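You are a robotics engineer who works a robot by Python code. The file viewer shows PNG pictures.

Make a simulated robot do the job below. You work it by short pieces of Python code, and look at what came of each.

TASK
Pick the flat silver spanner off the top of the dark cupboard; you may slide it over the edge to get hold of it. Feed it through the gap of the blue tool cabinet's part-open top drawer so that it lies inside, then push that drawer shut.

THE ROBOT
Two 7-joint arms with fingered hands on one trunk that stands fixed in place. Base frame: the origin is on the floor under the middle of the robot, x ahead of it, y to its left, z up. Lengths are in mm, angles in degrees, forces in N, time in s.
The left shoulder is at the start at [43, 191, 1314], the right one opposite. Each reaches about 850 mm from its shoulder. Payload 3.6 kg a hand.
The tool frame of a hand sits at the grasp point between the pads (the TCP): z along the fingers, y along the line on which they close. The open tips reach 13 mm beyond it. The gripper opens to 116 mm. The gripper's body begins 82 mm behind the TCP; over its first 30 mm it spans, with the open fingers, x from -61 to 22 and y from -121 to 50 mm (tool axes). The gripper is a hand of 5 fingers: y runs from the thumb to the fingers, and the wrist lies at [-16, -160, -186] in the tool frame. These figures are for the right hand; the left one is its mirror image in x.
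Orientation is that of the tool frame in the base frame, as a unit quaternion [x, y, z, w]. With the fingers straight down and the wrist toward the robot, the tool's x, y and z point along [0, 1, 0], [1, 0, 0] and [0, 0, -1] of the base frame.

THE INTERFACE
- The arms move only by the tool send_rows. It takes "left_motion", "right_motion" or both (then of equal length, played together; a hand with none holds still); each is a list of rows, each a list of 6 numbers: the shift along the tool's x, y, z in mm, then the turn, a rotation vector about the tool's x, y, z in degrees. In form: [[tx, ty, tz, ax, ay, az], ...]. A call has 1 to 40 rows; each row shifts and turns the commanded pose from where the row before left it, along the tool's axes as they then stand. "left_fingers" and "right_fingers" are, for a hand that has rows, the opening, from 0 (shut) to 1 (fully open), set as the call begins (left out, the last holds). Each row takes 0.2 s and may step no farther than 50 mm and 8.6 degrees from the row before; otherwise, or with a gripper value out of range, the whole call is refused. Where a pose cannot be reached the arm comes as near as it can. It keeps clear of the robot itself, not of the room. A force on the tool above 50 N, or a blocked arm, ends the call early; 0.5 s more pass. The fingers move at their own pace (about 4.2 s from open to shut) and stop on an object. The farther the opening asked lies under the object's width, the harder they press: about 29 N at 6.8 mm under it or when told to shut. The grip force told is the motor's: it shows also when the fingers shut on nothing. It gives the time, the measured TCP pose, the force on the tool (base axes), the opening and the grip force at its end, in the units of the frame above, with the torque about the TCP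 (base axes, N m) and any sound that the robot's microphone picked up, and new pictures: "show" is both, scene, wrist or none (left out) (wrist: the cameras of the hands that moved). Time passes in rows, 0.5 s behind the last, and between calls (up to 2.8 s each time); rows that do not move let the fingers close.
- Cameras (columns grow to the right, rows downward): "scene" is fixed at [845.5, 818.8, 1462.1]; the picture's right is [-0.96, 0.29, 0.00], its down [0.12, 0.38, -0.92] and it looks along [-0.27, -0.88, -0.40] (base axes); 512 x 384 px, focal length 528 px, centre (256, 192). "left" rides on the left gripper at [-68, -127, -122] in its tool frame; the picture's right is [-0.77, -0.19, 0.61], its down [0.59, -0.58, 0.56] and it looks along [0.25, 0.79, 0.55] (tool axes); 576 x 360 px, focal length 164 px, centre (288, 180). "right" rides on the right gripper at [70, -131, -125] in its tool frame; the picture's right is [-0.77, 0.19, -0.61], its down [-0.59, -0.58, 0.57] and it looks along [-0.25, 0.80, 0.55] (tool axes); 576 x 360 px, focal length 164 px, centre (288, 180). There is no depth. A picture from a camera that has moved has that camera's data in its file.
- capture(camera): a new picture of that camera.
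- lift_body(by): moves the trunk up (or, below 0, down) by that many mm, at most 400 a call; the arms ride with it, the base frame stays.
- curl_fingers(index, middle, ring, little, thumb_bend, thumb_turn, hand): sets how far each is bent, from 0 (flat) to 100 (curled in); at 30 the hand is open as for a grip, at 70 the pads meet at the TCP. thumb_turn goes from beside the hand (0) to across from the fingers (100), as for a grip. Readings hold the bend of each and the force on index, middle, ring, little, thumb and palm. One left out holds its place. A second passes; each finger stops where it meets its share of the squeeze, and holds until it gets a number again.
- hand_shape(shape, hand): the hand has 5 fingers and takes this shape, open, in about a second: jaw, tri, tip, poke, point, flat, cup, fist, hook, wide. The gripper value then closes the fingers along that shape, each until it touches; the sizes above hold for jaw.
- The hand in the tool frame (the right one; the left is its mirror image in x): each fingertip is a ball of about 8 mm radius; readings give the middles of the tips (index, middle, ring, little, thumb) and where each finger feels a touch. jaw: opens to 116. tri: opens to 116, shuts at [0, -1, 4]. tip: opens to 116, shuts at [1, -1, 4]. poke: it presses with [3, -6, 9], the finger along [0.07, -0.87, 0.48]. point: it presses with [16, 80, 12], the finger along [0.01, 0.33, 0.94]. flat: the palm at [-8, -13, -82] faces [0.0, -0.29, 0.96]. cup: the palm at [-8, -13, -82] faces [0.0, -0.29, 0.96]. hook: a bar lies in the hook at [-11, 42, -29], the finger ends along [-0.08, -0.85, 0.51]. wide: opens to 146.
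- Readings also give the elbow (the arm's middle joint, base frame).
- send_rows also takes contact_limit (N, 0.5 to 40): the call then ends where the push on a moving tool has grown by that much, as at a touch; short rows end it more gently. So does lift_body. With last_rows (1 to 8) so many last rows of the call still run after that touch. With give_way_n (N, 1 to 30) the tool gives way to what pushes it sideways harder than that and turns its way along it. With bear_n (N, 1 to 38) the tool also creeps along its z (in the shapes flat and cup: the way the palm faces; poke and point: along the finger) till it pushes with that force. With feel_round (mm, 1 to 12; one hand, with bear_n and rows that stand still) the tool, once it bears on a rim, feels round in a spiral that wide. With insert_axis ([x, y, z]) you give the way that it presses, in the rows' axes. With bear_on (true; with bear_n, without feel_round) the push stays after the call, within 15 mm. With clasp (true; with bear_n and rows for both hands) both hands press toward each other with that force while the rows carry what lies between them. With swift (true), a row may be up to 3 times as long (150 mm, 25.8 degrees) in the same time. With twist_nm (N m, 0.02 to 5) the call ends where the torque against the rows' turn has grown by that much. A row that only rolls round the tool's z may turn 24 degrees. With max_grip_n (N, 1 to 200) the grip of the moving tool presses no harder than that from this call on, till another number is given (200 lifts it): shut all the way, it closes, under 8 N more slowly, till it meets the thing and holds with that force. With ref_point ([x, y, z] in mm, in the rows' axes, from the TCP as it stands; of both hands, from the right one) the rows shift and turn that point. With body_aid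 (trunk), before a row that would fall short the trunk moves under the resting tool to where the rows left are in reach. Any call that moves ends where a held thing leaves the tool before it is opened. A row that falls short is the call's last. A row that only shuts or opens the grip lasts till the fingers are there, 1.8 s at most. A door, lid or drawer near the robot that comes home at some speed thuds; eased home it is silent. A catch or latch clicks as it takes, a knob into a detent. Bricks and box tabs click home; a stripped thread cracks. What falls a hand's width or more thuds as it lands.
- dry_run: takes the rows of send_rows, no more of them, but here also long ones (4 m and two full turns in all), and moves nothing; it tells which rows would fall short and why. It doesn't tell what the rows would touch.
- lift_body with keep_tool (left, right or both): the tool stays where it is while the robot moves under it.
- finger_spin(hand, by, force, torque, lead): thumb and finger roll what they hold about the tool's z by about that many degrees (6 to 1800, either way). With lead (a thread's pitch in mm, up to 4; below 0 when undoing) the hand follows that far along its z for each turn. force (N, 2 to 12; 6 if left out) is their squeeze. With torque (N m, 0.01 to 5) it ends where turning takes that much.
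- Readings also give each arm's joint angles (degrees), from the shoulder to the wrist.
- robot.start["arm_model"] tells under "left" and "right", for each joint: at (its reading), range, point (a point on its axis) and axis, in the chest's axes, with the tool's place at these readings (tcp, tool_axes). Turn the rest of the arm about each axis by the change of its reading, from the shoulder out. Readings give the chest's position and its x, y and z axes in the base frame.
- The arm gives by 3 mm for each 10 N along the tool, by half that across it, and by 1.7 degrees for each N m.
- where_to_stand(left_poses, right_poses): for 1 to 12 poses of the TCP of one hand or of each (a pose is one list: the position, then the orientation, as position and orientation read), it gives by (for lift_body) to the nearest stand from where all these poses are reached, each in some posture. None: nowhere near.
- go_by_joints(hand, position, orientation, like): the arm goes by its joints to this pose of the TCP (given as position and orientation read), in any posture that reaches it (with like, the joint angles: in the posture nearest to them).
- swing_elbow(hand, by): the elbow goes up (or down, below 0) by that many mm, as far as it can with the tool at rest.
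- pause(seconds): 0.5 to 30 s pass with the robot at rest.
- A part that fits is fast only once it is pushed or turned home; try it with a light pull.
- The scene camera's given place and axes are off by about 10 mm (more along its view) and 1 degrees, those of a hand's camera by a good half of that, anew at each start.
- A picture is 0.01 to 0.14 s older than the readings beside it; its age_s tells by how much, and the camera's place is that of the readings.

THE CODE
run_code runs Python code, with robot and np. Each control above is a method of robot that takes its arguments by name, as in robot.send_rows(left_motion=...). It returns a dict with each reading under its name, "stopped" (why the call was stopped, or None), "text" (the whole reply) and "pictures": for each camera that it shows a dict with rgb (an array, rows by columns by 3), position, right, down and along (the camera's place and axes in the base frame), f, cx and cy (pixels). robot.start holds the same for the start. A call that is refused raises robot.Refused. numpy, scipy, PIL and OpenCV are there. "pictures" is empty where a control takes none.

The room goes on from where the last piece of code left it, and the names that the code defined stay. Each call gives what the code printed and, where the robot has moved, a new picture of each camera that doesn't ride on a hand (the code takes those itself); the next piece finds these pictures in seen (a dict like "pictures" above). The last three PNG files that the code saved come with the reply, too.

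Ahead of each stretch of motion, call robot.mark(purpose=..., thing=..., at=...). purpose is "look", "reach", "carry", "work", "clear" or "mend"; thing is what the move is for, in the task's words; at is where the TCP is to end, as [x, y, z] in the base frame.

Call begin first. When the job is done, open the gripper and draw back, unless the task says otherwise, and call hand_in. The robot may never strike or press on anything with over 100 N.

Request:
begin()

```text
The code runs in /workdir/runs/start0.
clock: 0.0
left_position: [500.4, -30.8, 1161.7]
left_orientation: [0.707, 0.707, 0.0, 0.0]
left_force: [0.3, 0.8, 0.4]
left_torque: [0.02, 0.01, 0.04]
left_gripper_width: 115.9
left_grasp_force: 0.1
left_shape: jaw
left_bend: [30.0, 30.0, 30.0, 30.0, 30.0, 98.0]
left_finger forces: [0.1, 0.0, 0.0, 0.0, 0.0, 0.0]
left_fingertips: [[-9.3, 65.6, 5.0], [9.2, 66.0, 4.8], [27.5, 65.6, -0.4], [44.5, 65.7, -19.6], [-0.2, -66.7, 4.5]]
left_joint angles: [44.1, -12.9, -18.0, 117.3, -22.3, -114.8, 18.9]
left_elbow: [242.3, 86.9, 1097.6]
right_position: [353.7, -513.5, 1171.2]
right_orientation: [0.707, 0.707, 0.0, 0.0]
right_force: [0.0, -0.9, 1.6]
right_torque: [-0.01, 0.01, 0.01]
right_gripper_width: 115.8
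right_grasp_force: 0.1
right_shape: jaw
right_bend: [30.0, 30.0, 30.0, 30.0, 30.0, 98.0]
right_finger forces: [0.0, 0.0, 0.1, 0.0, 0.0, 0.1]
right_fingertips: [[8.4, 65.7, 4.5], [-10.2, 66.1, 4.8], [-28.0, 65.5, 0.0], [-44.1, 66.4, -19.8], [0.2, -67.2, 5.0]]
right_joint angles: [-29.8, 66.4, 55.3, 112.6, 84.1, -70.2, -3.7]
right_elbow: [-62.2, -485.1, 1225.1]
trunk travel left (down, up): [-502.0, 261.0]
chest position: [9.8, -1.2, 1309.5]
chest axes: [[0.9996, 0.0002, -0.0296], [-0.0002, 1.0, 0.0005], [0.0296, -0.0004, 0.9996]]
at 0 s; pictures: scene
```

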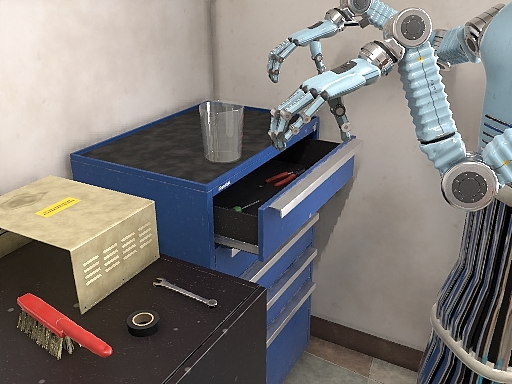

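```python
from PIL import Image
import json
print(robot.start.keys())
print(robot.start['arm_model'])
pics={}
for c in ['scene','left','right']:
    r=robot.capture(camera=c)
    p=r['pictures'][c]; pics[c]=p
    print(c,{k:v for k,v in p.items() if k!='rgb'})
    im=Image.fromarray(p['rgb']); im.resize((im.width*2,im.height*2),Image.LANCZOS).save(f'{c}0.png')
```

```text
dict_keys(['stopped', 'text', 'clock', 'left_position', 'left_orientation', 'left_force', 'left_torque', 'left_gripper_width', 'left_grasp_force', 'left_shape', 'left_bend', 'left_finger forces', 'left_fingertips', 'left_joint angles', 'left_elbow', 'right_position', 'right_orientation', 'right_force', 'right_torque', 'right_gripper_width', 'right_grasp_force', 'right_shape', 'right_bend', 'right_finger forces', 'right_fingertips', 'right_joint angles', 'right_elbow', 'trunk travel left (down, up)', 'chest position', 'chest axes', 'pictures', 'arm_model'])
{'left': {'at': [44.06, -12.92, -18.0, 117.3, -22.29, -114.82, 18.92], 'range': [[-66.0, 170.0], [-23.0, 147.0], [-147.0, 147.0], [2.0, 144.0], [-164.0, 164.0], [-115.0, 115.0], [-172.0, 172.0]], 'point': [[19.8, 125.2, 0.1], [33.7, 191.5, 5.4], [90.0, 163.8, -64.0], [238.2, 85.1, -206.8], [283.2, 43.9, -131.8], [329.4, -13.6, 49.6], [371.3, -13.6, 14.0]], 'axis': [[0.0, -0.9555, -0.2951], [0.7185, -0.2052, 0.6645], [-0.6017, 0.2959, 0.7419], [-0.5538, -0.8239, -0.1205], [-0.2355, 0.2938, -0.9264], [-0.2094, -0.9461, -0.2469], [-0.7625, 0.0, 0.647]], 'slides': [False, False, False, False, False, False, False], 'tcp': [494.9, -29.9, -131.9], 'tool_axes': [[-0.0003, 1.0, -0.0004], [0.9996, 0.0004, 0.0294], [0.0294, -0.0004, -0.9996]]}, 'right': {'at': [-29.75, 66.42, 55.34, 112.62, 84.14, -70.2, -3.7], 'range': [[-66.0, 170.0], [-23.0, 147.0], [-147.0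, 147.0], [2.0, 144.0], [-164.0, 164.0], [-115.0, 115.0], [-172.0, 172.0]], 'point': [[19.7, -124.0, 0.2], [9.8, -191.2, 2.7], [-20.6, -274.6, -27.0], [-67.9, -482.0, -84.5], [12.1, -516.4, -42.7], [181.7, -528.3, 54.6], [223.6, -528.3, 19.1]], 'axis': [[-0.0001, -0.9552, 0.296], [-0.8682, 0.1469, 0.4739], [-0.3241, -0.8912, -0.3175], [-0.5005, -0.1233, 0.8569], [0.8657, -0.0603, 0.4969], [-0.0415, -0.9979, -0.0487], [0.7626, -0.0002, -0.6468]], 'slides': [False, False, False, False, False, False, False], 'tcp': [347.2, -512.1, -126.9], 'tool_axes': [[-0.0002, 1.0, -0.0005], [0.9996, 0.0002, 0.0296], [0.0296, -0.0005, -0.9996]]}}
scene {'position': array([ 845.5,  818.8, 1462.1]), 'right': array([-0.9567,  0.291 ,  0.    ]), 'down': array([ 0.1166,  0.3834, -0.9162]), 'along': array([-0.2666, -0.8765, -0.4007]), 'f': 527.5, 'cx': 256.0, 'cy': 192.0, 'age_s': 0.052}
left {'position': array([ 373.3,  -99.1, 1283.6]), 'right': array([-0.1869, -0.7684, -0.612 ]), 'down': array([-0.5763,  0.5902, -0.5652]), 'along': array([ 0.7955,  0.2471, -0.5532]), 'f': 164.1, 'cx': 288.0, 'cy': 180.0, 'age_s': 0.024}
right {'position': array([ 221.5, -443.2, 1296.8]), 'right': array([ 0.188 , -0.7688,  0.6111]), 'down': array([-0.576 , -0.5903, -0.5655]), 'along': array([ 0.7956, -0.2456, -0.5539]), 'f': 164.1, 'cx': 288.0, 'cy': 180.0, 'age_s': 0.024}
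at 0 s; pictures: scene0.png, left0.png, right0.png
```

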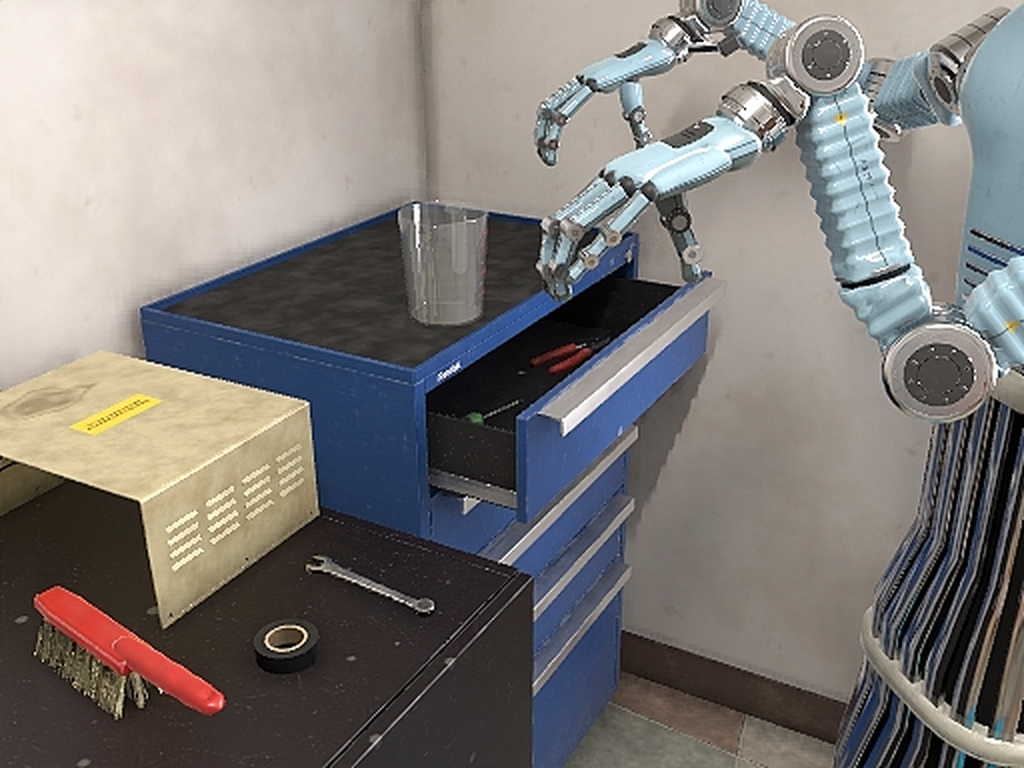

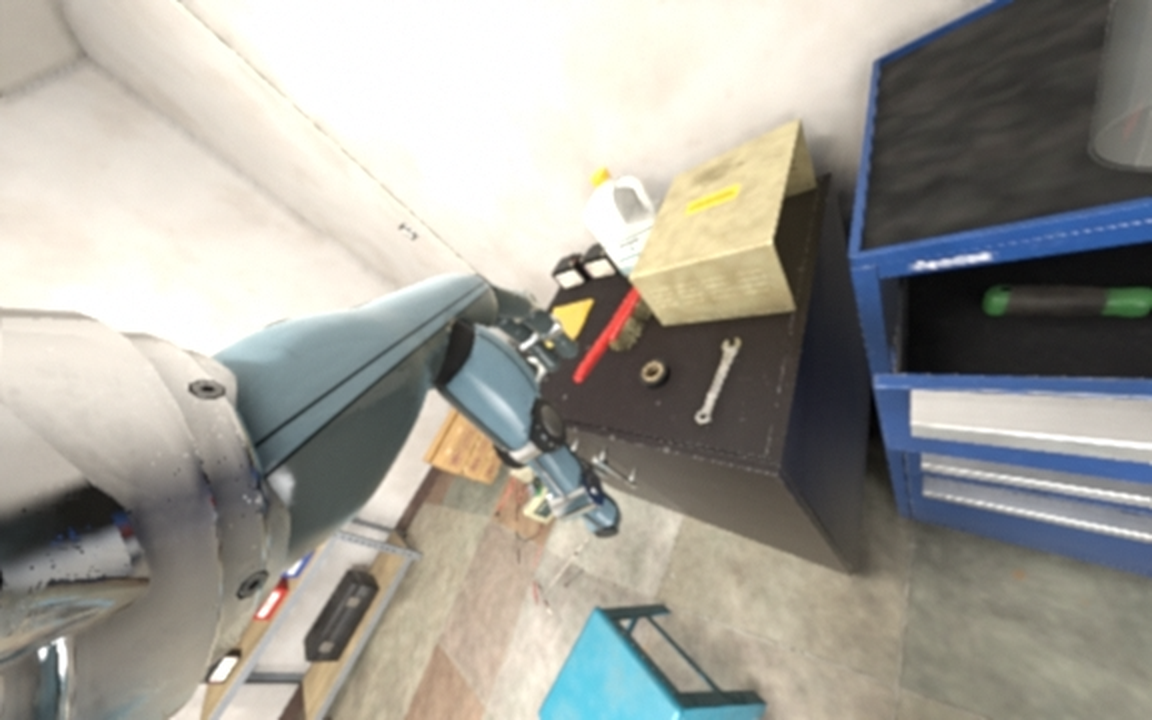

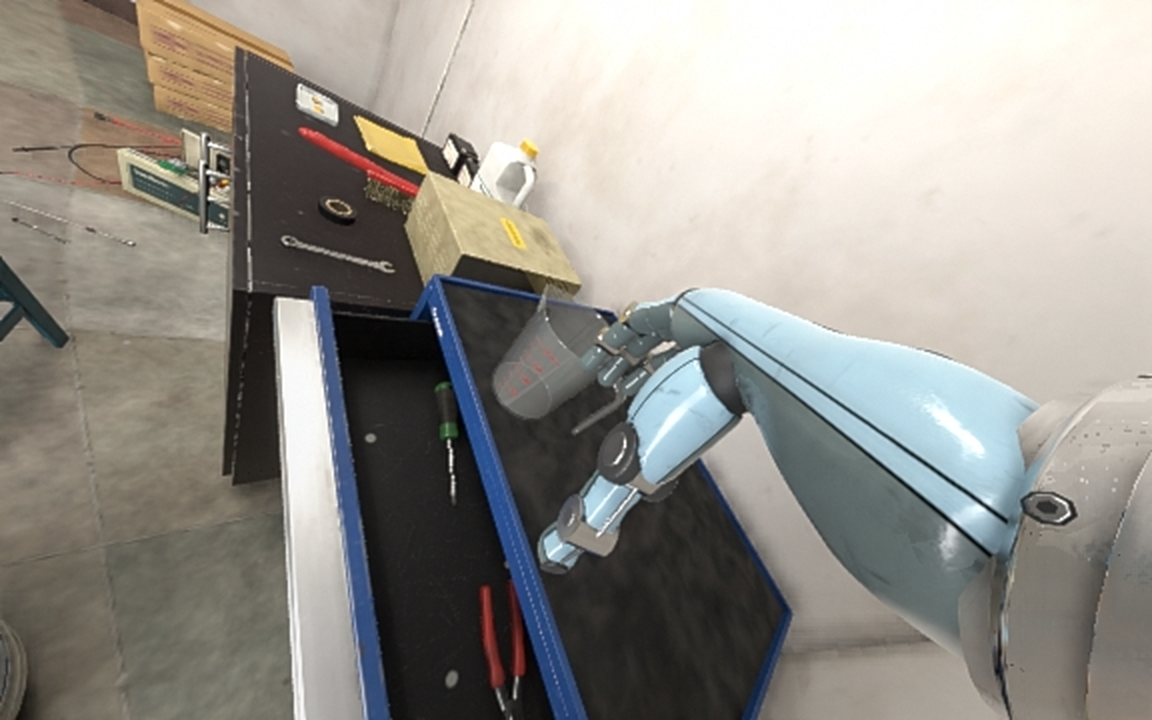

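```python
from PIL import ImageDraw
def zoom(p,box,s,name,grid=10,gamma=1.0):
    a=p['rgb'] if isinstance(p,dict) else p
    a=(255*(a/255.)**gamma).astype(np.uint8)
    im=Image.fromarray(a).crop(box)
    im=im.resize((im.width*s,im.height*s),Image.BICUBIC)
    d=ImageDraw.Draw(im)
    x0,y0,x1,y1=box
    if grid:
      for x in range((x0//grid+1)*grid,x1,grid):
        d.line([((x-x0)*s,0),((x-x0)*s,6)],fill=(255,255,0)); d.text(((x-x0)*s-8,8),str(x),fill=(255,255,0))
        for y in range((y0//grid+1)*grid,y1,grid):
            d.point([((x-x0)*s,(y-y0)*s),((x-x0)*s+1,(y-y0)*s),((x-x0)*s,(y-y0)*s+1),((x-x0)*s-1,(y-y0)*s),((x-x0)*s,(y-y0)*s-1)],fill=(0,255,0))
      for y in range((y0//grid+1)*grid,y1,grid):
        d.text((2,(y-y0)*s-5),str(y),fill=(255,255,0))
    im.save(name)
zoom(pics['scene'],(110,230,290,384),6,'a.png',gamma=0.7)
zoom(pics['left'],(300,120,470,260),6,'b.png',gamma=0.7)
zoom(pics['right'],(100,70,240,190),7,'c.png',gamma=0.7)
```

```text
at 0 s; pictures: a.png, b.png, c.png
```

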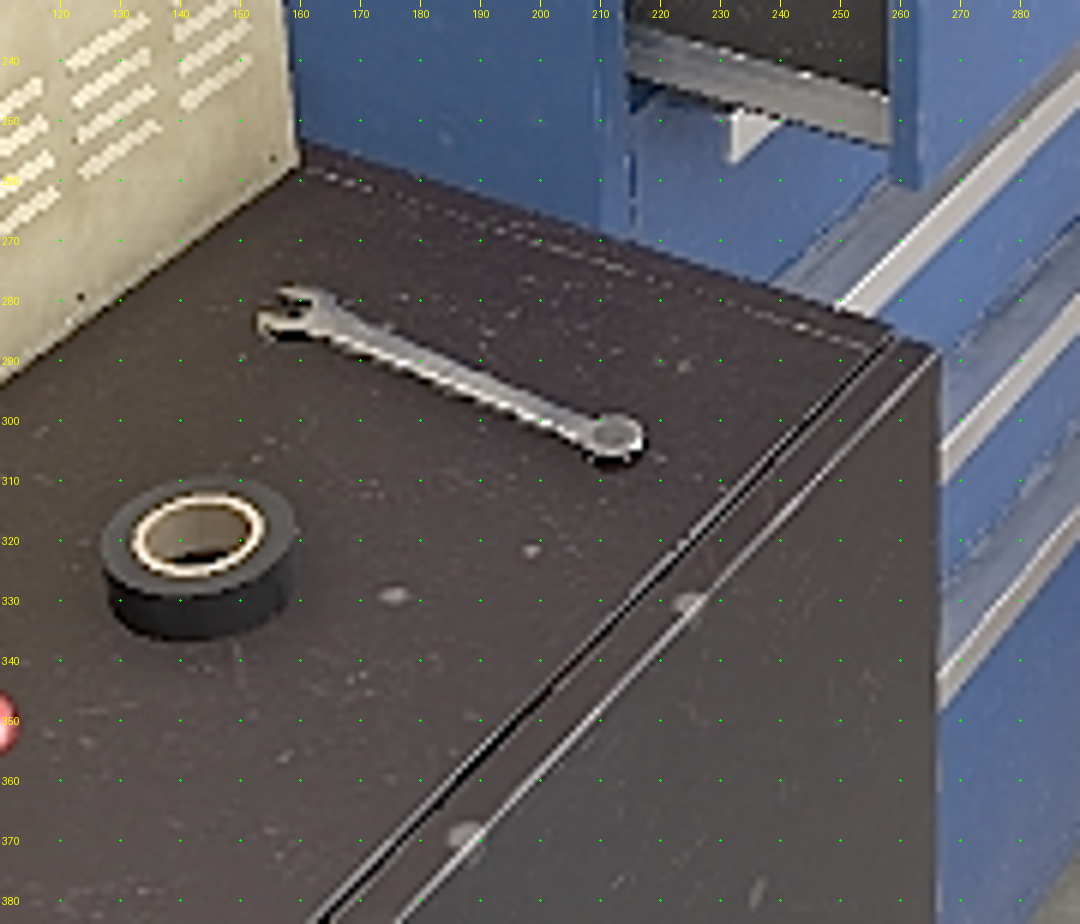

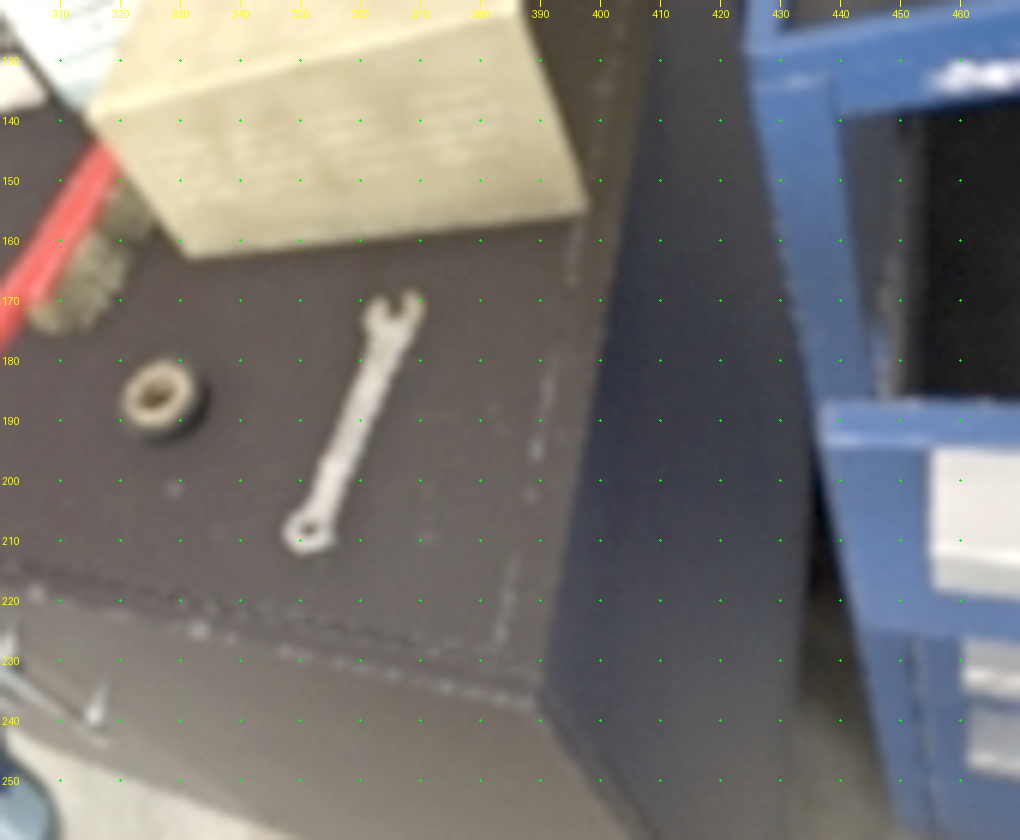

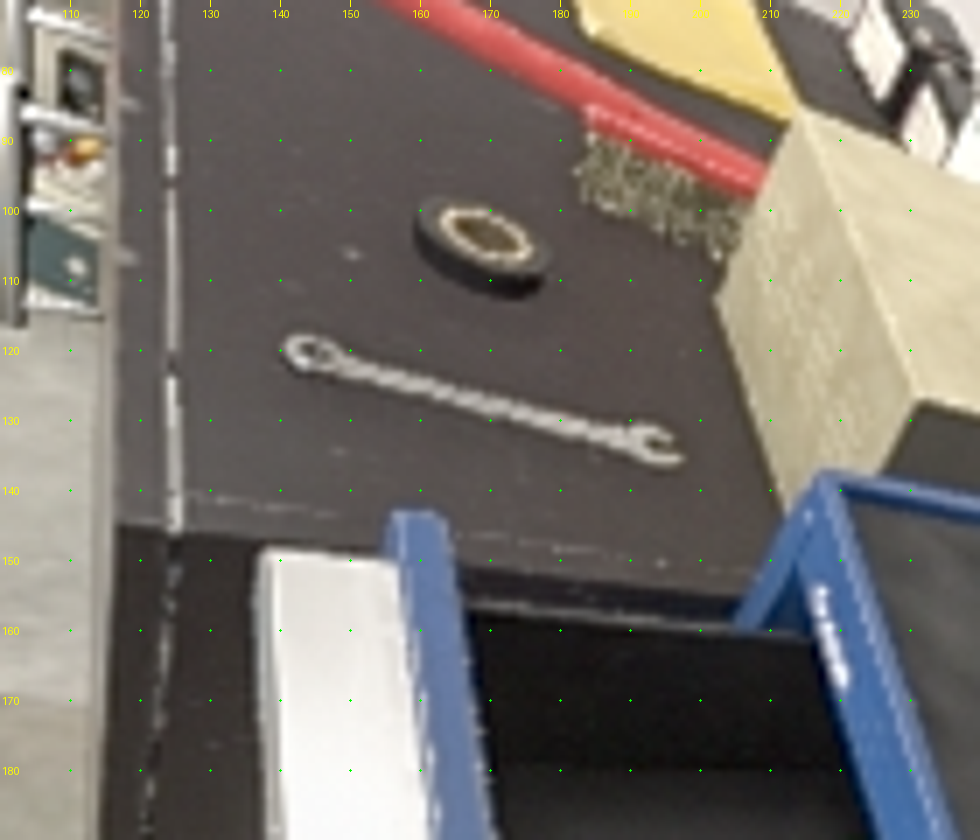

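```python
zoom(pics['scene'],(190,90,380,280),5,'a.png',gamma=0.7)
zoom(pics['left'],(400,0,576,300),4,'b.png',gamma=0.7,grid=20)
zoom(pics['right'],(120,120,420,360),4,'c.png',gamma=0.7,grid=20)
```

```text
at 0 s; pictures: a.png, b.png, c.png
```

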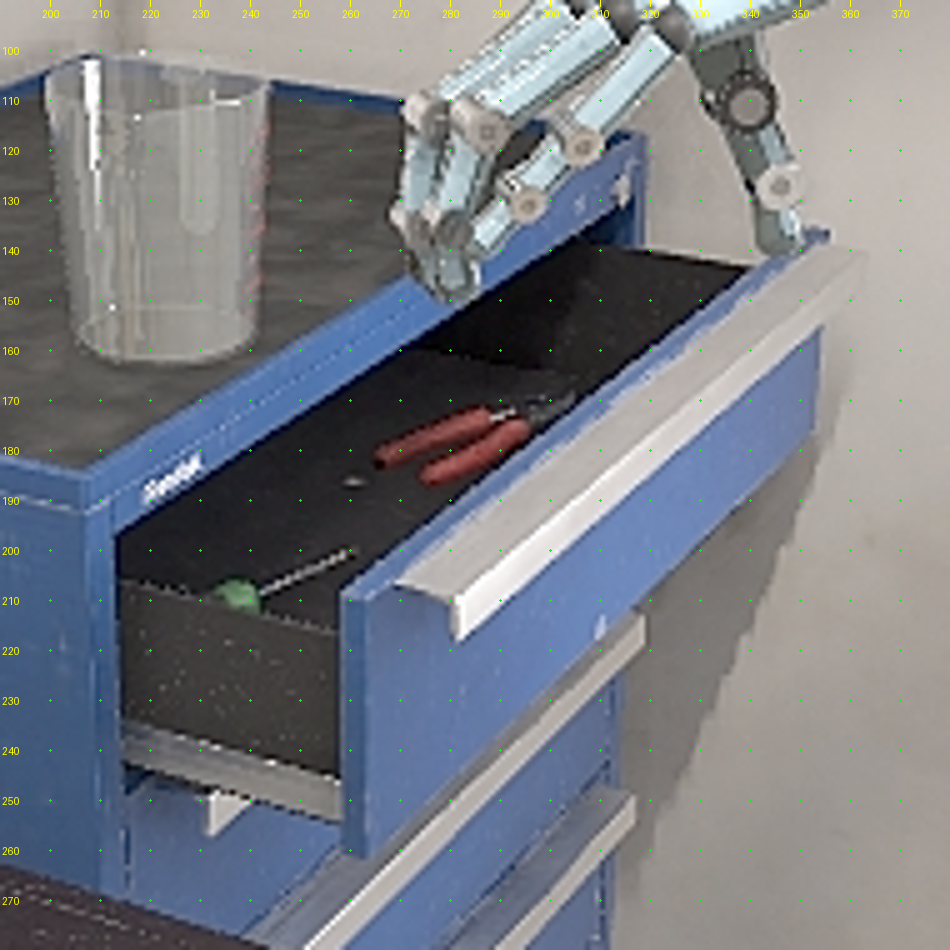

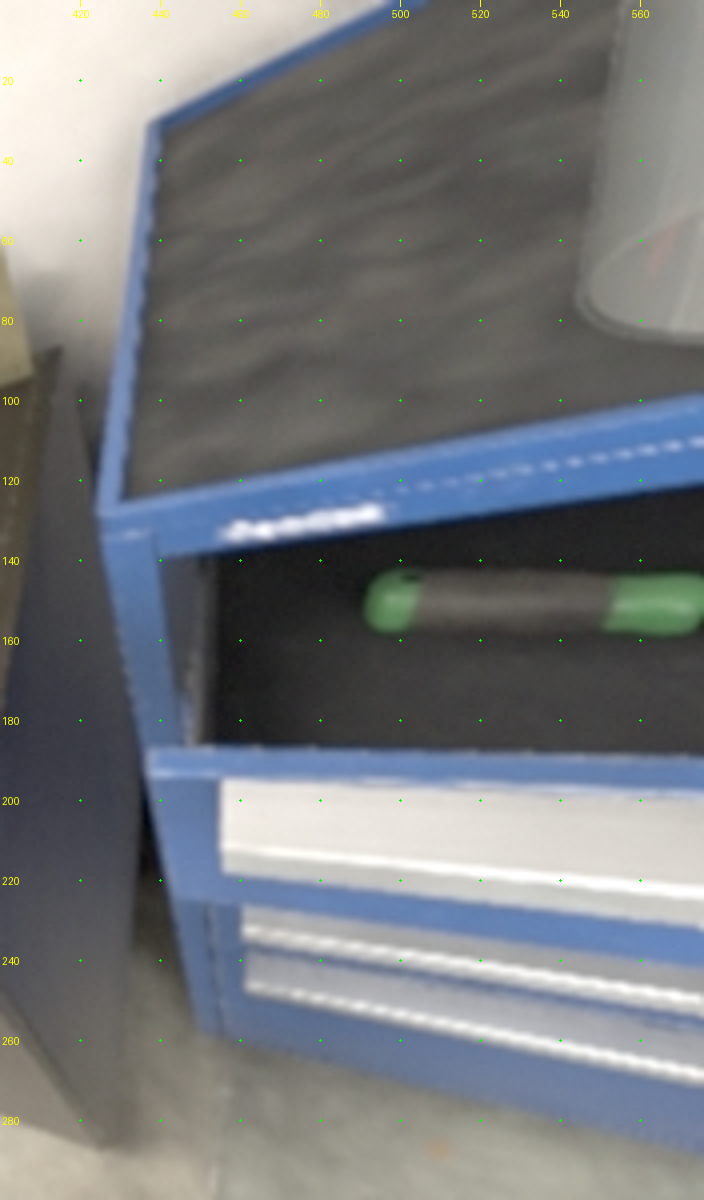

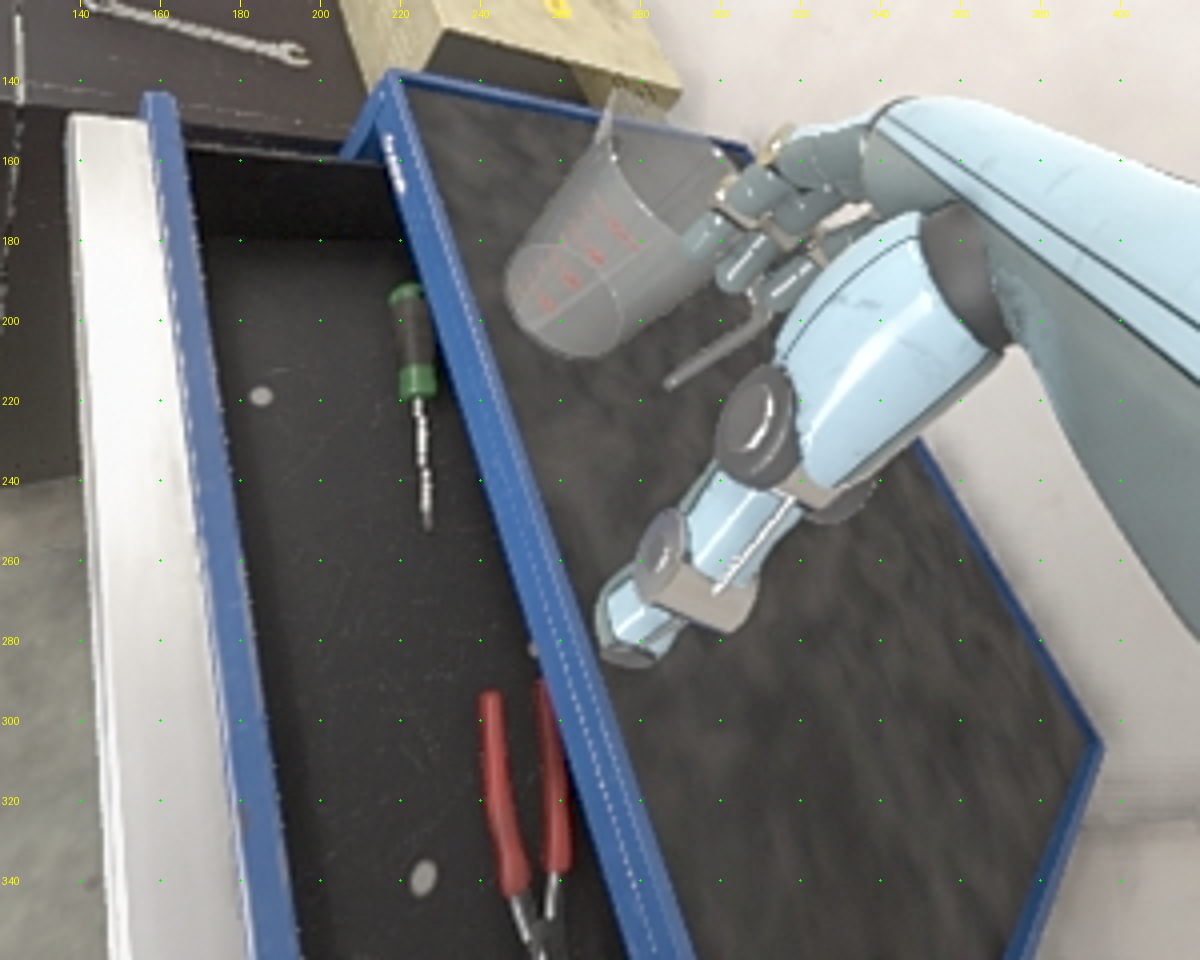

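```python
from scipy.spatial.transform import Rotation as Rot
from scipy.optimize import least_squares
np.set_printoptions(precision=1,suppress=True,linewidth=150)
def camR(p): return np.array([p['right'],p['down'],p['along']]).T
def ray(p,uv):
    d=camR(p)@np.array([(uv[0]-p['cx'])/p['f'],(uv[1]-p['cy'])/p['f'],1]); return d/np.linalg.norm(d)
def proj(p,X):
    q=(np.asarray(X,float)-p['position'])@camR(p); return np.stack([p['cx']+p['f']*q[...,0]/q[...,2],p['cy']+p['f']*q[...,1]/q[...,2]],-1)
def tri(obs):
    A=np.zeros((3,3));b=np.zeros(3)
    for p,uv in obs:
        d=ray(p,uv);M=np.eye(3)-np.outer(d,d);A+=M;b+=M@p['position']
    X=np.linalg.solve(A,b); return X,[proj(p,X)-uv for p,uv in obs]
def onz(p,uv,z):
    d=ray(p,uv); return p['position']+d*(z-p['position'][2])/d[2]
O={
'ring':dict(scene=(212.3,302.2),left=(351.5,208),right=(144.6,120.5)),
'jawroot':dict(scene=(160.8,281.8),left=(365.5,173.3),right=(192.3,133.3)),
'tape':dict(scene=(143,319),left=(326,186),right=(169.3,103.3)),
'spot':dict(scene=(175.6,329),left=(329,201.3),right=(150,106)),
'doorspot':dict(scene=(225,330.3),left=(333,224.7),right=(117.5,106.7)),
'doorspot2':dict(scene=(187.8,369.2),left=(306,218.7),right=(118,84.7)),
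'cupcorner':dict(scene=(266.5,288.3),left=(389.7,237.7),right=(116.3,145)),
'coverNear':dict(scene=(81.5,315),left=(331,163),right=(202,112.5)),
'coverFar':dict(scene=(160,257.3),left=(397.8,155.3)),
'coverTopFar':dict(scene=(154.3,201.3),left=(385.3,121.7),right=(231,127.3)),
'coverTopNear':dict(scene=(70,250),left=(315,139.5),right=(214,85.3)),
'cabFL':dict(scene=(207.5,185.7),left=(424.3,128.3),right=(217,137)),
'cabBL':dict(scene=(70.3,153.7),left=(437,30.5),right=(307,155.5)),
'cabBR':dict(scene=(208,100.5),right=(396,306)),
'drFrontL':dict(scene=(263,209.3),left=(437,193.3),right=(156,143)),
'drBackL':dict(scene=(258,208),left=(436.5,186.7),right=(163,143)),
'handleL':dict(scene=(281,210),left=(455.3,212.3),right=(138.3,148.5)),
'handleL0':dict(scene=(268.5,206.7),left=(455,194.7),right=(156.5,150.3)),
'sdtip':dict(scene=(260.7,200),right=(227,252)),
'drspot':dict(scene=(260.7,186),right=(253.5,282.3)),
'plier1':dict(scene=(275,185.5),right=(242.3,293)),
'drFrontLbot':dict(scene=(263.3,261.3),left=(443.5,225)),
}
for k,o in O.items():
    X,e=tri([(pics[c],np.array(uv)) for c,uv in o.items()]); print(k,X,np.array(e).ravel())
cams=['scene','left','right']
def adj(p,d):
    R=Rot.from_rotvec(np.radians(d[3:])).as_matrix()@camR(p)
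    q=dict(p); q['position']=p['position']+d[:3]; q['right'],q['down'],q['along']=R.T; return q
names=list(O)
X0=np.array([tri([(pics[c],np.array(uv)) for c,uv in O[k].items()])[0] for k in names])
def res(v):
    r=[]
    C={c:adj(pics[c],v[6*i:6*i+6]) for i,c in enumerate(cams)}
    for i,c in enumerate(cams):
        s=(7,0.6) if c=='scene' else (3.5,0.35)
        r+=list(v[6*i:6*i+3]/s[0])+list(v[6*i+3:6*i+6]/s[1])
    X=v[18:].reshape(-1,3)
    for k,x in zip(names,X):
        for c,uv in O[k].items(): r+=list((proj(C[c],x)-uv)/0.5)
    return np.array(r)
s=least_squares(res,np.r_[np.zeros(18),X0.ravel()],loss='soft_l1')
print(s.x[:18].reshape(3,6),s.cost)
C={c:adj(pics[c],s.x[6*i:6*i+6]) for i,c in enumerate(cams)}
P=dict(zip(names,s.x[18:].reshape(-1,3)))
for k in names: print(k,P[k],np.array([proj(C[c],P[k])-uv for c,uv in O[k].items()]).ravel())
```

```text
ring [681.7 -80.1 818.9] [-7.1 -1.   5.2  3.1 -3.4 -3.8]
jawroot [ 771.5 -188.9  816.6] [-5.8 -0.6  5.7  1.2 -3.  -3.3]
tape [821.4 -51.4 828.4] [-5.7 -1.1  3.9  1.2 -2.9 -3.2]
spot [764.4 -27.6 810. ] [-6.5 -1.3  3.9  2.2 -3.  -3.4]
doorspot [675.    0.8 806.9] [-7.6 -1.   4.3  3.3 -3.7 -4. ]
doorspot2 [760.8  83.7 806. ] [-7.2 -1.7  3.1  2.3 -3.3 -3.5]
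cupcorner [ 556.3 -113.7  804.7] [-8.1 -0.1  7.2  5.4 -4.2 -4.1]
coverNear [ 936.6 -122.6  810.9] [-4.9 -0.6  4.1  0.4 -2.4 -3. ]
coverFar [ 753.7 -276.4  831.5] [-2.4 -2.6  0.4  2.7]
coverTopFar [ 760.5 -302.2  957.7] [-5.3  0.5  8.8 -1.2 -3.4 -4.2]
coverTopNear [ 936.2 -127.2  956.3] [-3.5  0.3  3.8 -0.7 -2.5 -3.2]
cabFL [ 638.  -309.5  978.5] [-6.8  0.5 13.5 -0.6 -4.7 -5. ]
cabBL [ 944.2 -621.6  981.5] [-3.9  1.2 10.9 -6.1 -2.4 -2.9]
cabBR [  461.4 -1050.7   998.5] [-0.3 -0.7 -0.9  0.4]
drFrontL [ 528.6 -227.7  938. ] [-7.6  1.  14.2  4.  -5.6 -5.5]
drBackL [ 538.6 -236.1  939.6] [-7.8  0.7 13.9  3.7 -5.7 -5.3]
handleL [ 489.3 -220.3  934. ] [-8.4  1.  15.8  5.7 -6.9 -5.4]
handleL0 [ 511.8 -243.1  935.8] [-8.1  0.8 15.9  4.8 -6.  -5.2]
sdtip [ 428.7 -537.9  821.8] [-3.4 -1.9 -3.9  2.6]
drspot [ 394.5 -644.6  819.2] [-2.9 -1.8 -3.5  2.8]
plier1 [ 356.9 -620.7  826. ] [-3.5 -1.9 -4.4  3.7]
drFrontLbot [ 527.2 -206.2  821.3] [-4.7 -2.5  1.5  6. ]
[[ 11.5   2.2  -2.1   0.3  -0.1   1. ]
 [-13.8  -7.5   2.9  -0.1   0.3  -0.2]
 [  2.3   4.   -2.    0.   -0.3   0.2]] 17.345104476276703
ring [694.3 -80.4 804.8] [-0.1 -0.1 -0.1  0.5  0.2 -0. ]
jawroot [ 788.3 -191.6  801.1] [-0.  -0.1 -0.   0.1 -0.   0.1]
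tape [838.1 -49.7 814.6] [ 0.   0.  -0.1 -0.1 -0.   0.1]
spot [779.  -25.6 796. ] [-0.  -0.1 -0.1  0.3  0.1  0. ]
doorspot [686.4   2.1 793.8] [-0.1 -0.   0.   0.3  0.1 -0.1]
doorspot2 [773.6  87.8 793.3] [-0.1 -0.1  0.   0.2 -0.1  0. ]
cupcorner [ 565.  -116.3  791.6] [ 0.  -0.2 -0.3  0.5  0.3  0.2]
coverNear [ 956.9 -122.3  796.1] [-0.  -0.   0.2 -0.  -0.1 -0.1]
coverFar [ 777.4 -306.9  796.1] [-0.1 -0.1  0.   0.2]
coverTopFar [ 779.3 -308.3  945. ] [-0.1  0.1  0.3 -0.1 -0.1 -0.5]
coverTopNear [ 958.5 -126.6  945.5] [ 0.2  0.2 -0.2 -0.5  0.2 -0. ]
cabFL [ 653.  -316.9  966.3] [-0.6 -0.1  0.5  0.2 -0.2 -0.4]
cabBL [ 972.4 -639.   967. ] [-0.1 -0.  -0.  -0.1 -0.5  0.1]
cabBR [  493.4 -1109.6   969.4] [-0.  -0.1 -0.   0. ]
drFrontL [ 537.9 -233.7  926.4] [ 0.4  0.3  0.1 -0.2  0.2 -0.2]
drBackL [ 548.3 -242.4  927.9] [ 0.  0.  0.  0.  0. -0.]
handleL [ 496.8 -226.9  923.2] [ 0.1 -0.  -0.1 -0.6 -0.4  0.4]
handleL0 [ 520.5 -249.8  924.6] [-0.  -0.1 -0.1  0.  -0.   0.1]
sdtip [ 453. -543.  803.] [-0.1 -0.  -0.1  0. ]
drspot [ 418.7 -656.7  796.7] [ 0.1  0.1  0.1 -0.1]
plier1 [ 379.7 -631.7  804.5] [-0. -0. -0.  0.]
drFrontLbot [ 536.2 -232.9  786.8] [ 0.5  0.2 -0.  -0.6]
at 0 s; pictures: none, as the robot has not moved
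```

```python
st=robot.start
def pose(r,h): return np.array(r[h+'_position'],float),Rot.from_quat(r[h+'_orientation']).as_matrix()
def tips(r,h):
    p,R=pose(r,h); return p+np.array(r[h+'_fingertips'])@R.T
def over(p,pts,box,s,name,rad=8,gamma=0.8,cams=None,grid=10):
    zoom(p,box,s,name,grid=grid,gamma=gamma)
    im=Image.open(name); d=ImageDraw.Draw(im)
    for cam,col in zip(cams or [p],[(255,0,0),(0,255,0),(255,0,255)]):
        for X in pts:
            u,v=proj(cam,X); r=rad*cam['f']/((X-cam['position'])@cam['along'])*s
            u=(u-box[0])*s;v=(v-box[1])*s
            if r>0: d.ellipse([u-r,v-r,u+r,v+r],outline=col)
    im.save(name)
over(pics['scene'],np.r_[tips(st,'left'),tips(st,'right')],(255,35,375,160),8,'a.png',cams=[pics['scene'],C['scene']])
over(pics['left'],tips(st,'left'),(220,130,340,280),7,'b.png',cams=[pics['left'],C['left']])
over(pics['right'],tips(st,'right'),(250,140,370,300),6,'c.png',cams=[pics['right'],C['right']])
```

```text
at 0 s; pictures: a.png, b.png, c.png
```

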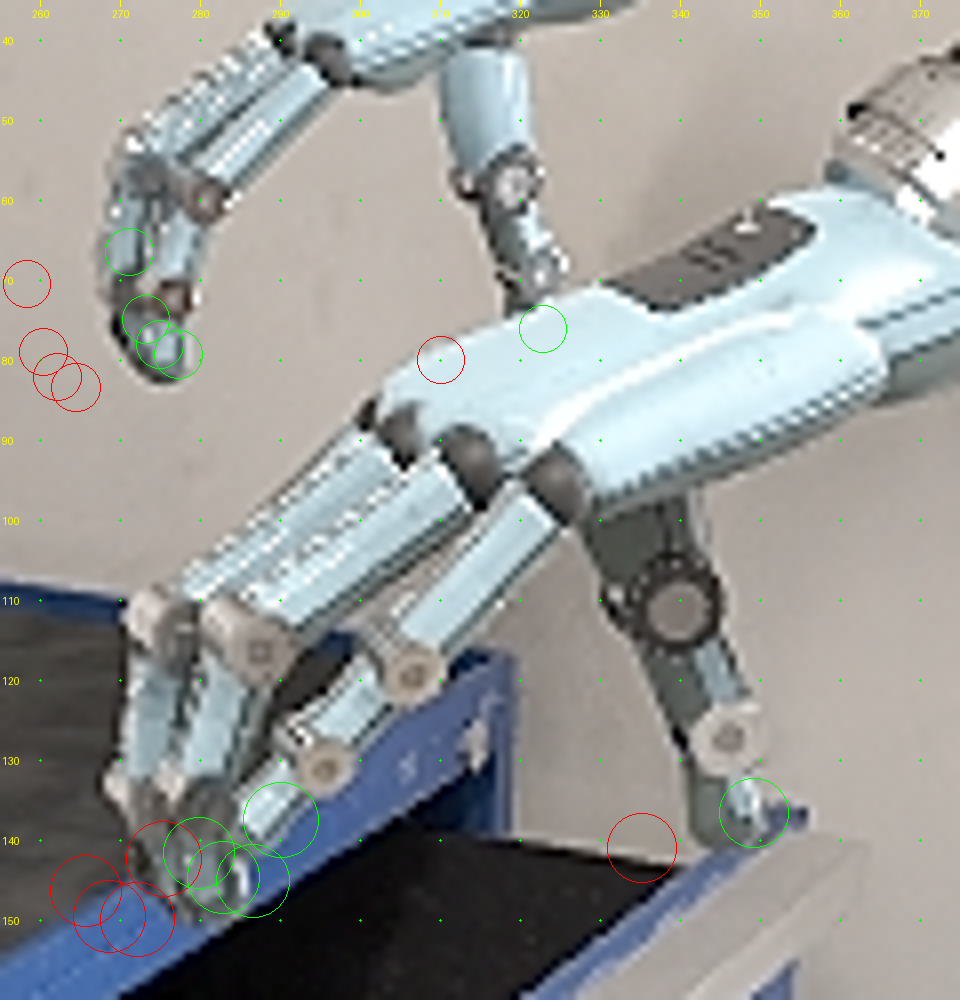

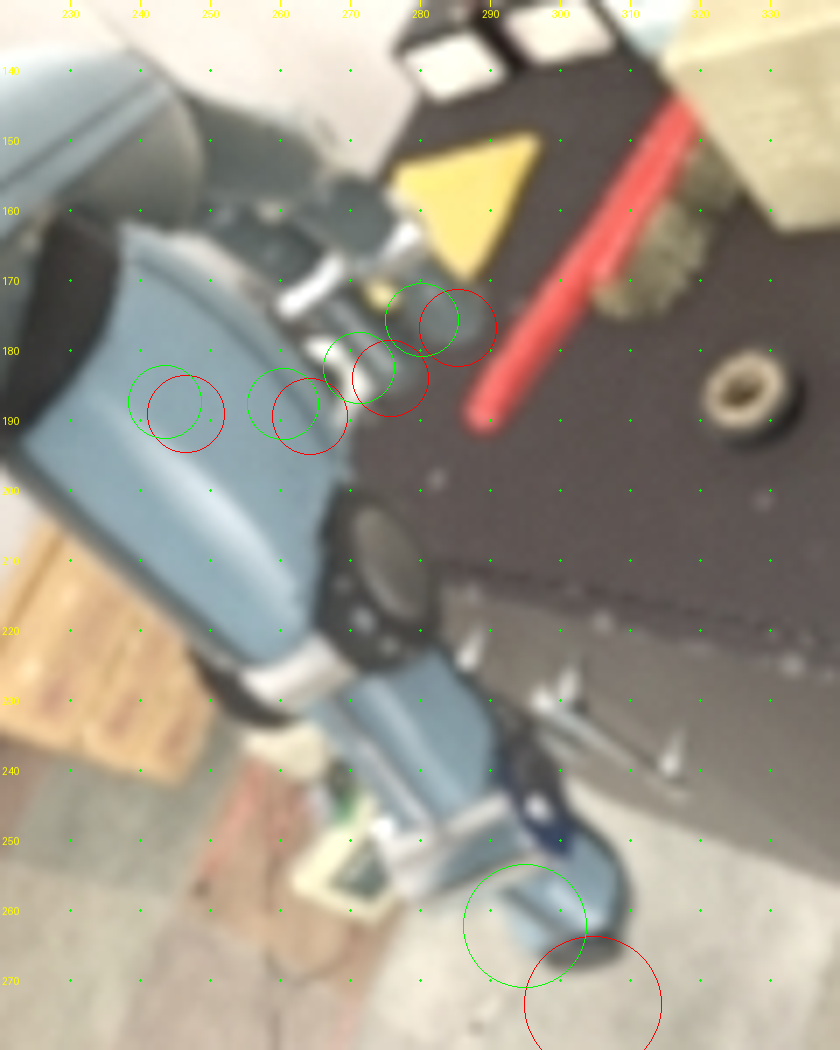

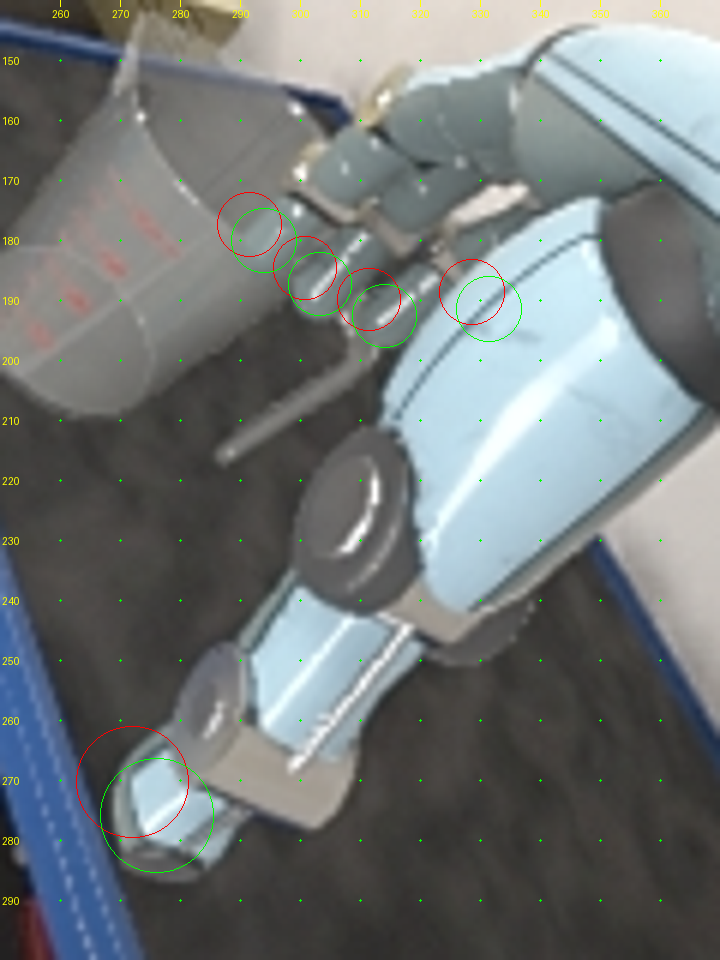

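```python
TL=tips(st,'left');TR=tips(st,'right')
K=[('scene',TL[4],(345.7,136.8),0.7),('scene',TL[2],(282.3,146),1),('scene',TL[3],(287,138),1.2),('scene',TR[0],(275.7,79.5),0.7),
('left',TL[4],(301,259.5),1.5),('left',TL[0],(283.5,175),1),('left',TL[1],(274.5,183),1),
('right',TR[4],(277,277),1.5),('right',TR[0],(295,179),1),('right',TR[1],(303.5,187.5),1),('right',TR[2],(314,192.5),1)]
def res(v):
    r=[]
    C={c:adj(pics[c],v[6*i:6*i+6]) for i,c in enumerate(cams)}
    for i,c in enumerate(cams):
        s=(7,0.7) if c=='scene' else (4,0.4)
        r+=list((v[6*i:6*i+3]@camR(pics[c]))/s[0]/np.array([1,1,1.8]))+list(v[6*i+3:6*i+6]/s[1])
    X=dict(zip(names,v[18:].reshape(-1,3)))
    for k,x in X.items():
        for c,uv in O[k].items(): r+=list((proj(C[c],x)-uv)/0.4)
    for c,x,uv,sg in K: r+=list((proj(C[c],x)-uv)/sg)
    for a,b in [('cabFL','cabBL'),('cabBL','cabBR'),('spot','coverNear'),('coverNear','coverFar'),('coverTopFar','coverTopNear'),('doorspot','doorspot2'),('doorspot','cupcorner')]:
        r.append((X[a][2]-X[b][2])/1.0)
    r+=list((X['drFrontL']-X['drFrontLbot'])[:2])
    return np.array(r)
s=least_squares(res,s.x,loss='soft_l1')
print(np.round(s.x[:18].reshape(3,6),2).tolist(),s.cost)
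C={c:adj(pics[c],s.x[6*i:6*i+6]) for i,c in enumerate(cams)}
P=dict(zip(names,s.x[18:].reshape(-1,3)))
cov=np.linalg.inv(s.jac.T@s.jac); sd=np.sqrt(np.diag(cov))[18:].reshape(-1,3)
for k,d in zip(names,sd): print(k,P[k],d,np.array([proj(C[c],P[k])-uv for c,uv in O[k].items()]).ravel())
for c,x,uv,sg in K: print(c,proj(C[c],x)-uv)
zoom(pics['scene'],(255,0,512,220),4,'a.png',grid=20)
zoom(pics['scene'],(145,268,225,315),13,'b.png',gamma=0.7)
```

```text
[[3.46, 6.41, 1.73, 0.35, -0.25, 1.16], [-16.27, -4.56, 8.54, -0.01, 0.55, -0.22], [-0.12, 4.73, -0.45, 0.16, -0.25, 0.35]] 25.152361232817157
ring [691.  -76.7 806.5] [2.3 1.9 2.4] [-0.1 -0.1  0.   0.5  0.1 -0.1]
jawroot [ 785.2 -188.1  802.7] [2.7 1.9 2.5] [ 0.  -0.  -0.1  0.   0.   0.1]
tape [834.7 -45.9 816.5] [3.  2.2 2.5] [ 0.   0.  -0.1 -0.1 -0.   0.1]
spot [775.5 -21.8 797.9] [2.7 2.1 2.5] [-0.  -0.  -0.   0.3  0.1  0. ]
doorspot [682.8   5.9 795.3] [2.4 2.1 2.4] [-0.1  0.1  0.2  0.2  0.   0. ]
doorspot2 [769.8  91.8 795.4] [2.8 2.4 2.5] [-0.2 -0.   0.1  0.2 -0.1  0. ]
cupcorner [ 561.5 -113.   794. ] [1.9 1.7 2.4] [ 0.1 -0.5 -0.4  0.2  0.2  0. ]
coverNear [ 953.9 -118.6  797.8] [3.6 2.4 2.5] [ 0.   0.1  0.2 -0.1 -0.  -0.1]
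coverFar [ 774.6 -303.9  797.5] [2.8 2.2 2.6] [-0.  -0.2 -0.   0.1]
coverTopFar [ 776.4 -305.1  947. ] [2.5 1.8 1.9] [-0.1 -0.   0.3  0.  -0.1 -0.6]
coverTopNear [ 955.2 -123.2  947.3] [3.5 2.3 2. ] [ 0.2  0.4 -0.2 -0.4  0.3 -0. ]
cabFL [ 650.4 -314.3  968. ] [2.1 1.5 1.9] [-0.8 -0.2  0.4  0.4 -0.1 -0.5]
cabBL [ 970.5 -636.9  968.2] [3.8 3.2 2.1] [ 0.   0.  -0.2 -0.3 -0.2  0.2]
cabBR [  492.9 -1108.5   968.5] [3.1 5.9 2.3] [-0.1  0.2 -0.   0.1]
drFrontL [ 534.7 -231.   928.1] [1.5 1.3 1.6] [ 0.3  0.2  0.2 -0.   0.1 -0.2]
drBackL [ 545.3 -239.7  929.5] [1.5 1.2 1.6] [-0.2 -0.1  0.   0.1 -0.  -0. ]
handleL [ 493.6 -224.3  924.5] [1.4 1.4 1.7] [ 0.  -0.1 -0.1 -0.5 -0.5  0.5]
handleL0 [ 517.4 -247.3  926.1] [1.5 1.3 1.7] [-0.2 -0.3 -0.1  0.1 -0.   0.2]
sdtip [ 450.8 -540.6  803.5] [2.  1.9 2.6] [-0. -0. -0.  0.]
drspot [ 416.9 -654.5  797. ] [2.2 2.5 2.9] [ 0.2  0.1  0.2 -0.1]
plier1 [ 377.8 -629.6  804.7] [2.1 2.2 2.8] [ 0.  0.  0. -0.]
drFrontLbot [ 533.8 -231.   787.4] [1.8 1.6 2.6] [ 0.2  0.2 -0.1 -1.2]
scene [0.6 0.4]
scene [ 1.2 -0.1]
scene [-0.2  0.3]
scene [0.2 0.1]
left [-0.7 -0.5]
left [-0.   0.1]
left [ 0.  -1.1]
right [ 0.1 -2.8]
right [-0.4  1.3]
right [ 0.2 -0. ]
right [0.4 0.3]
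at 0 s; pictures: a.png, b.png
```

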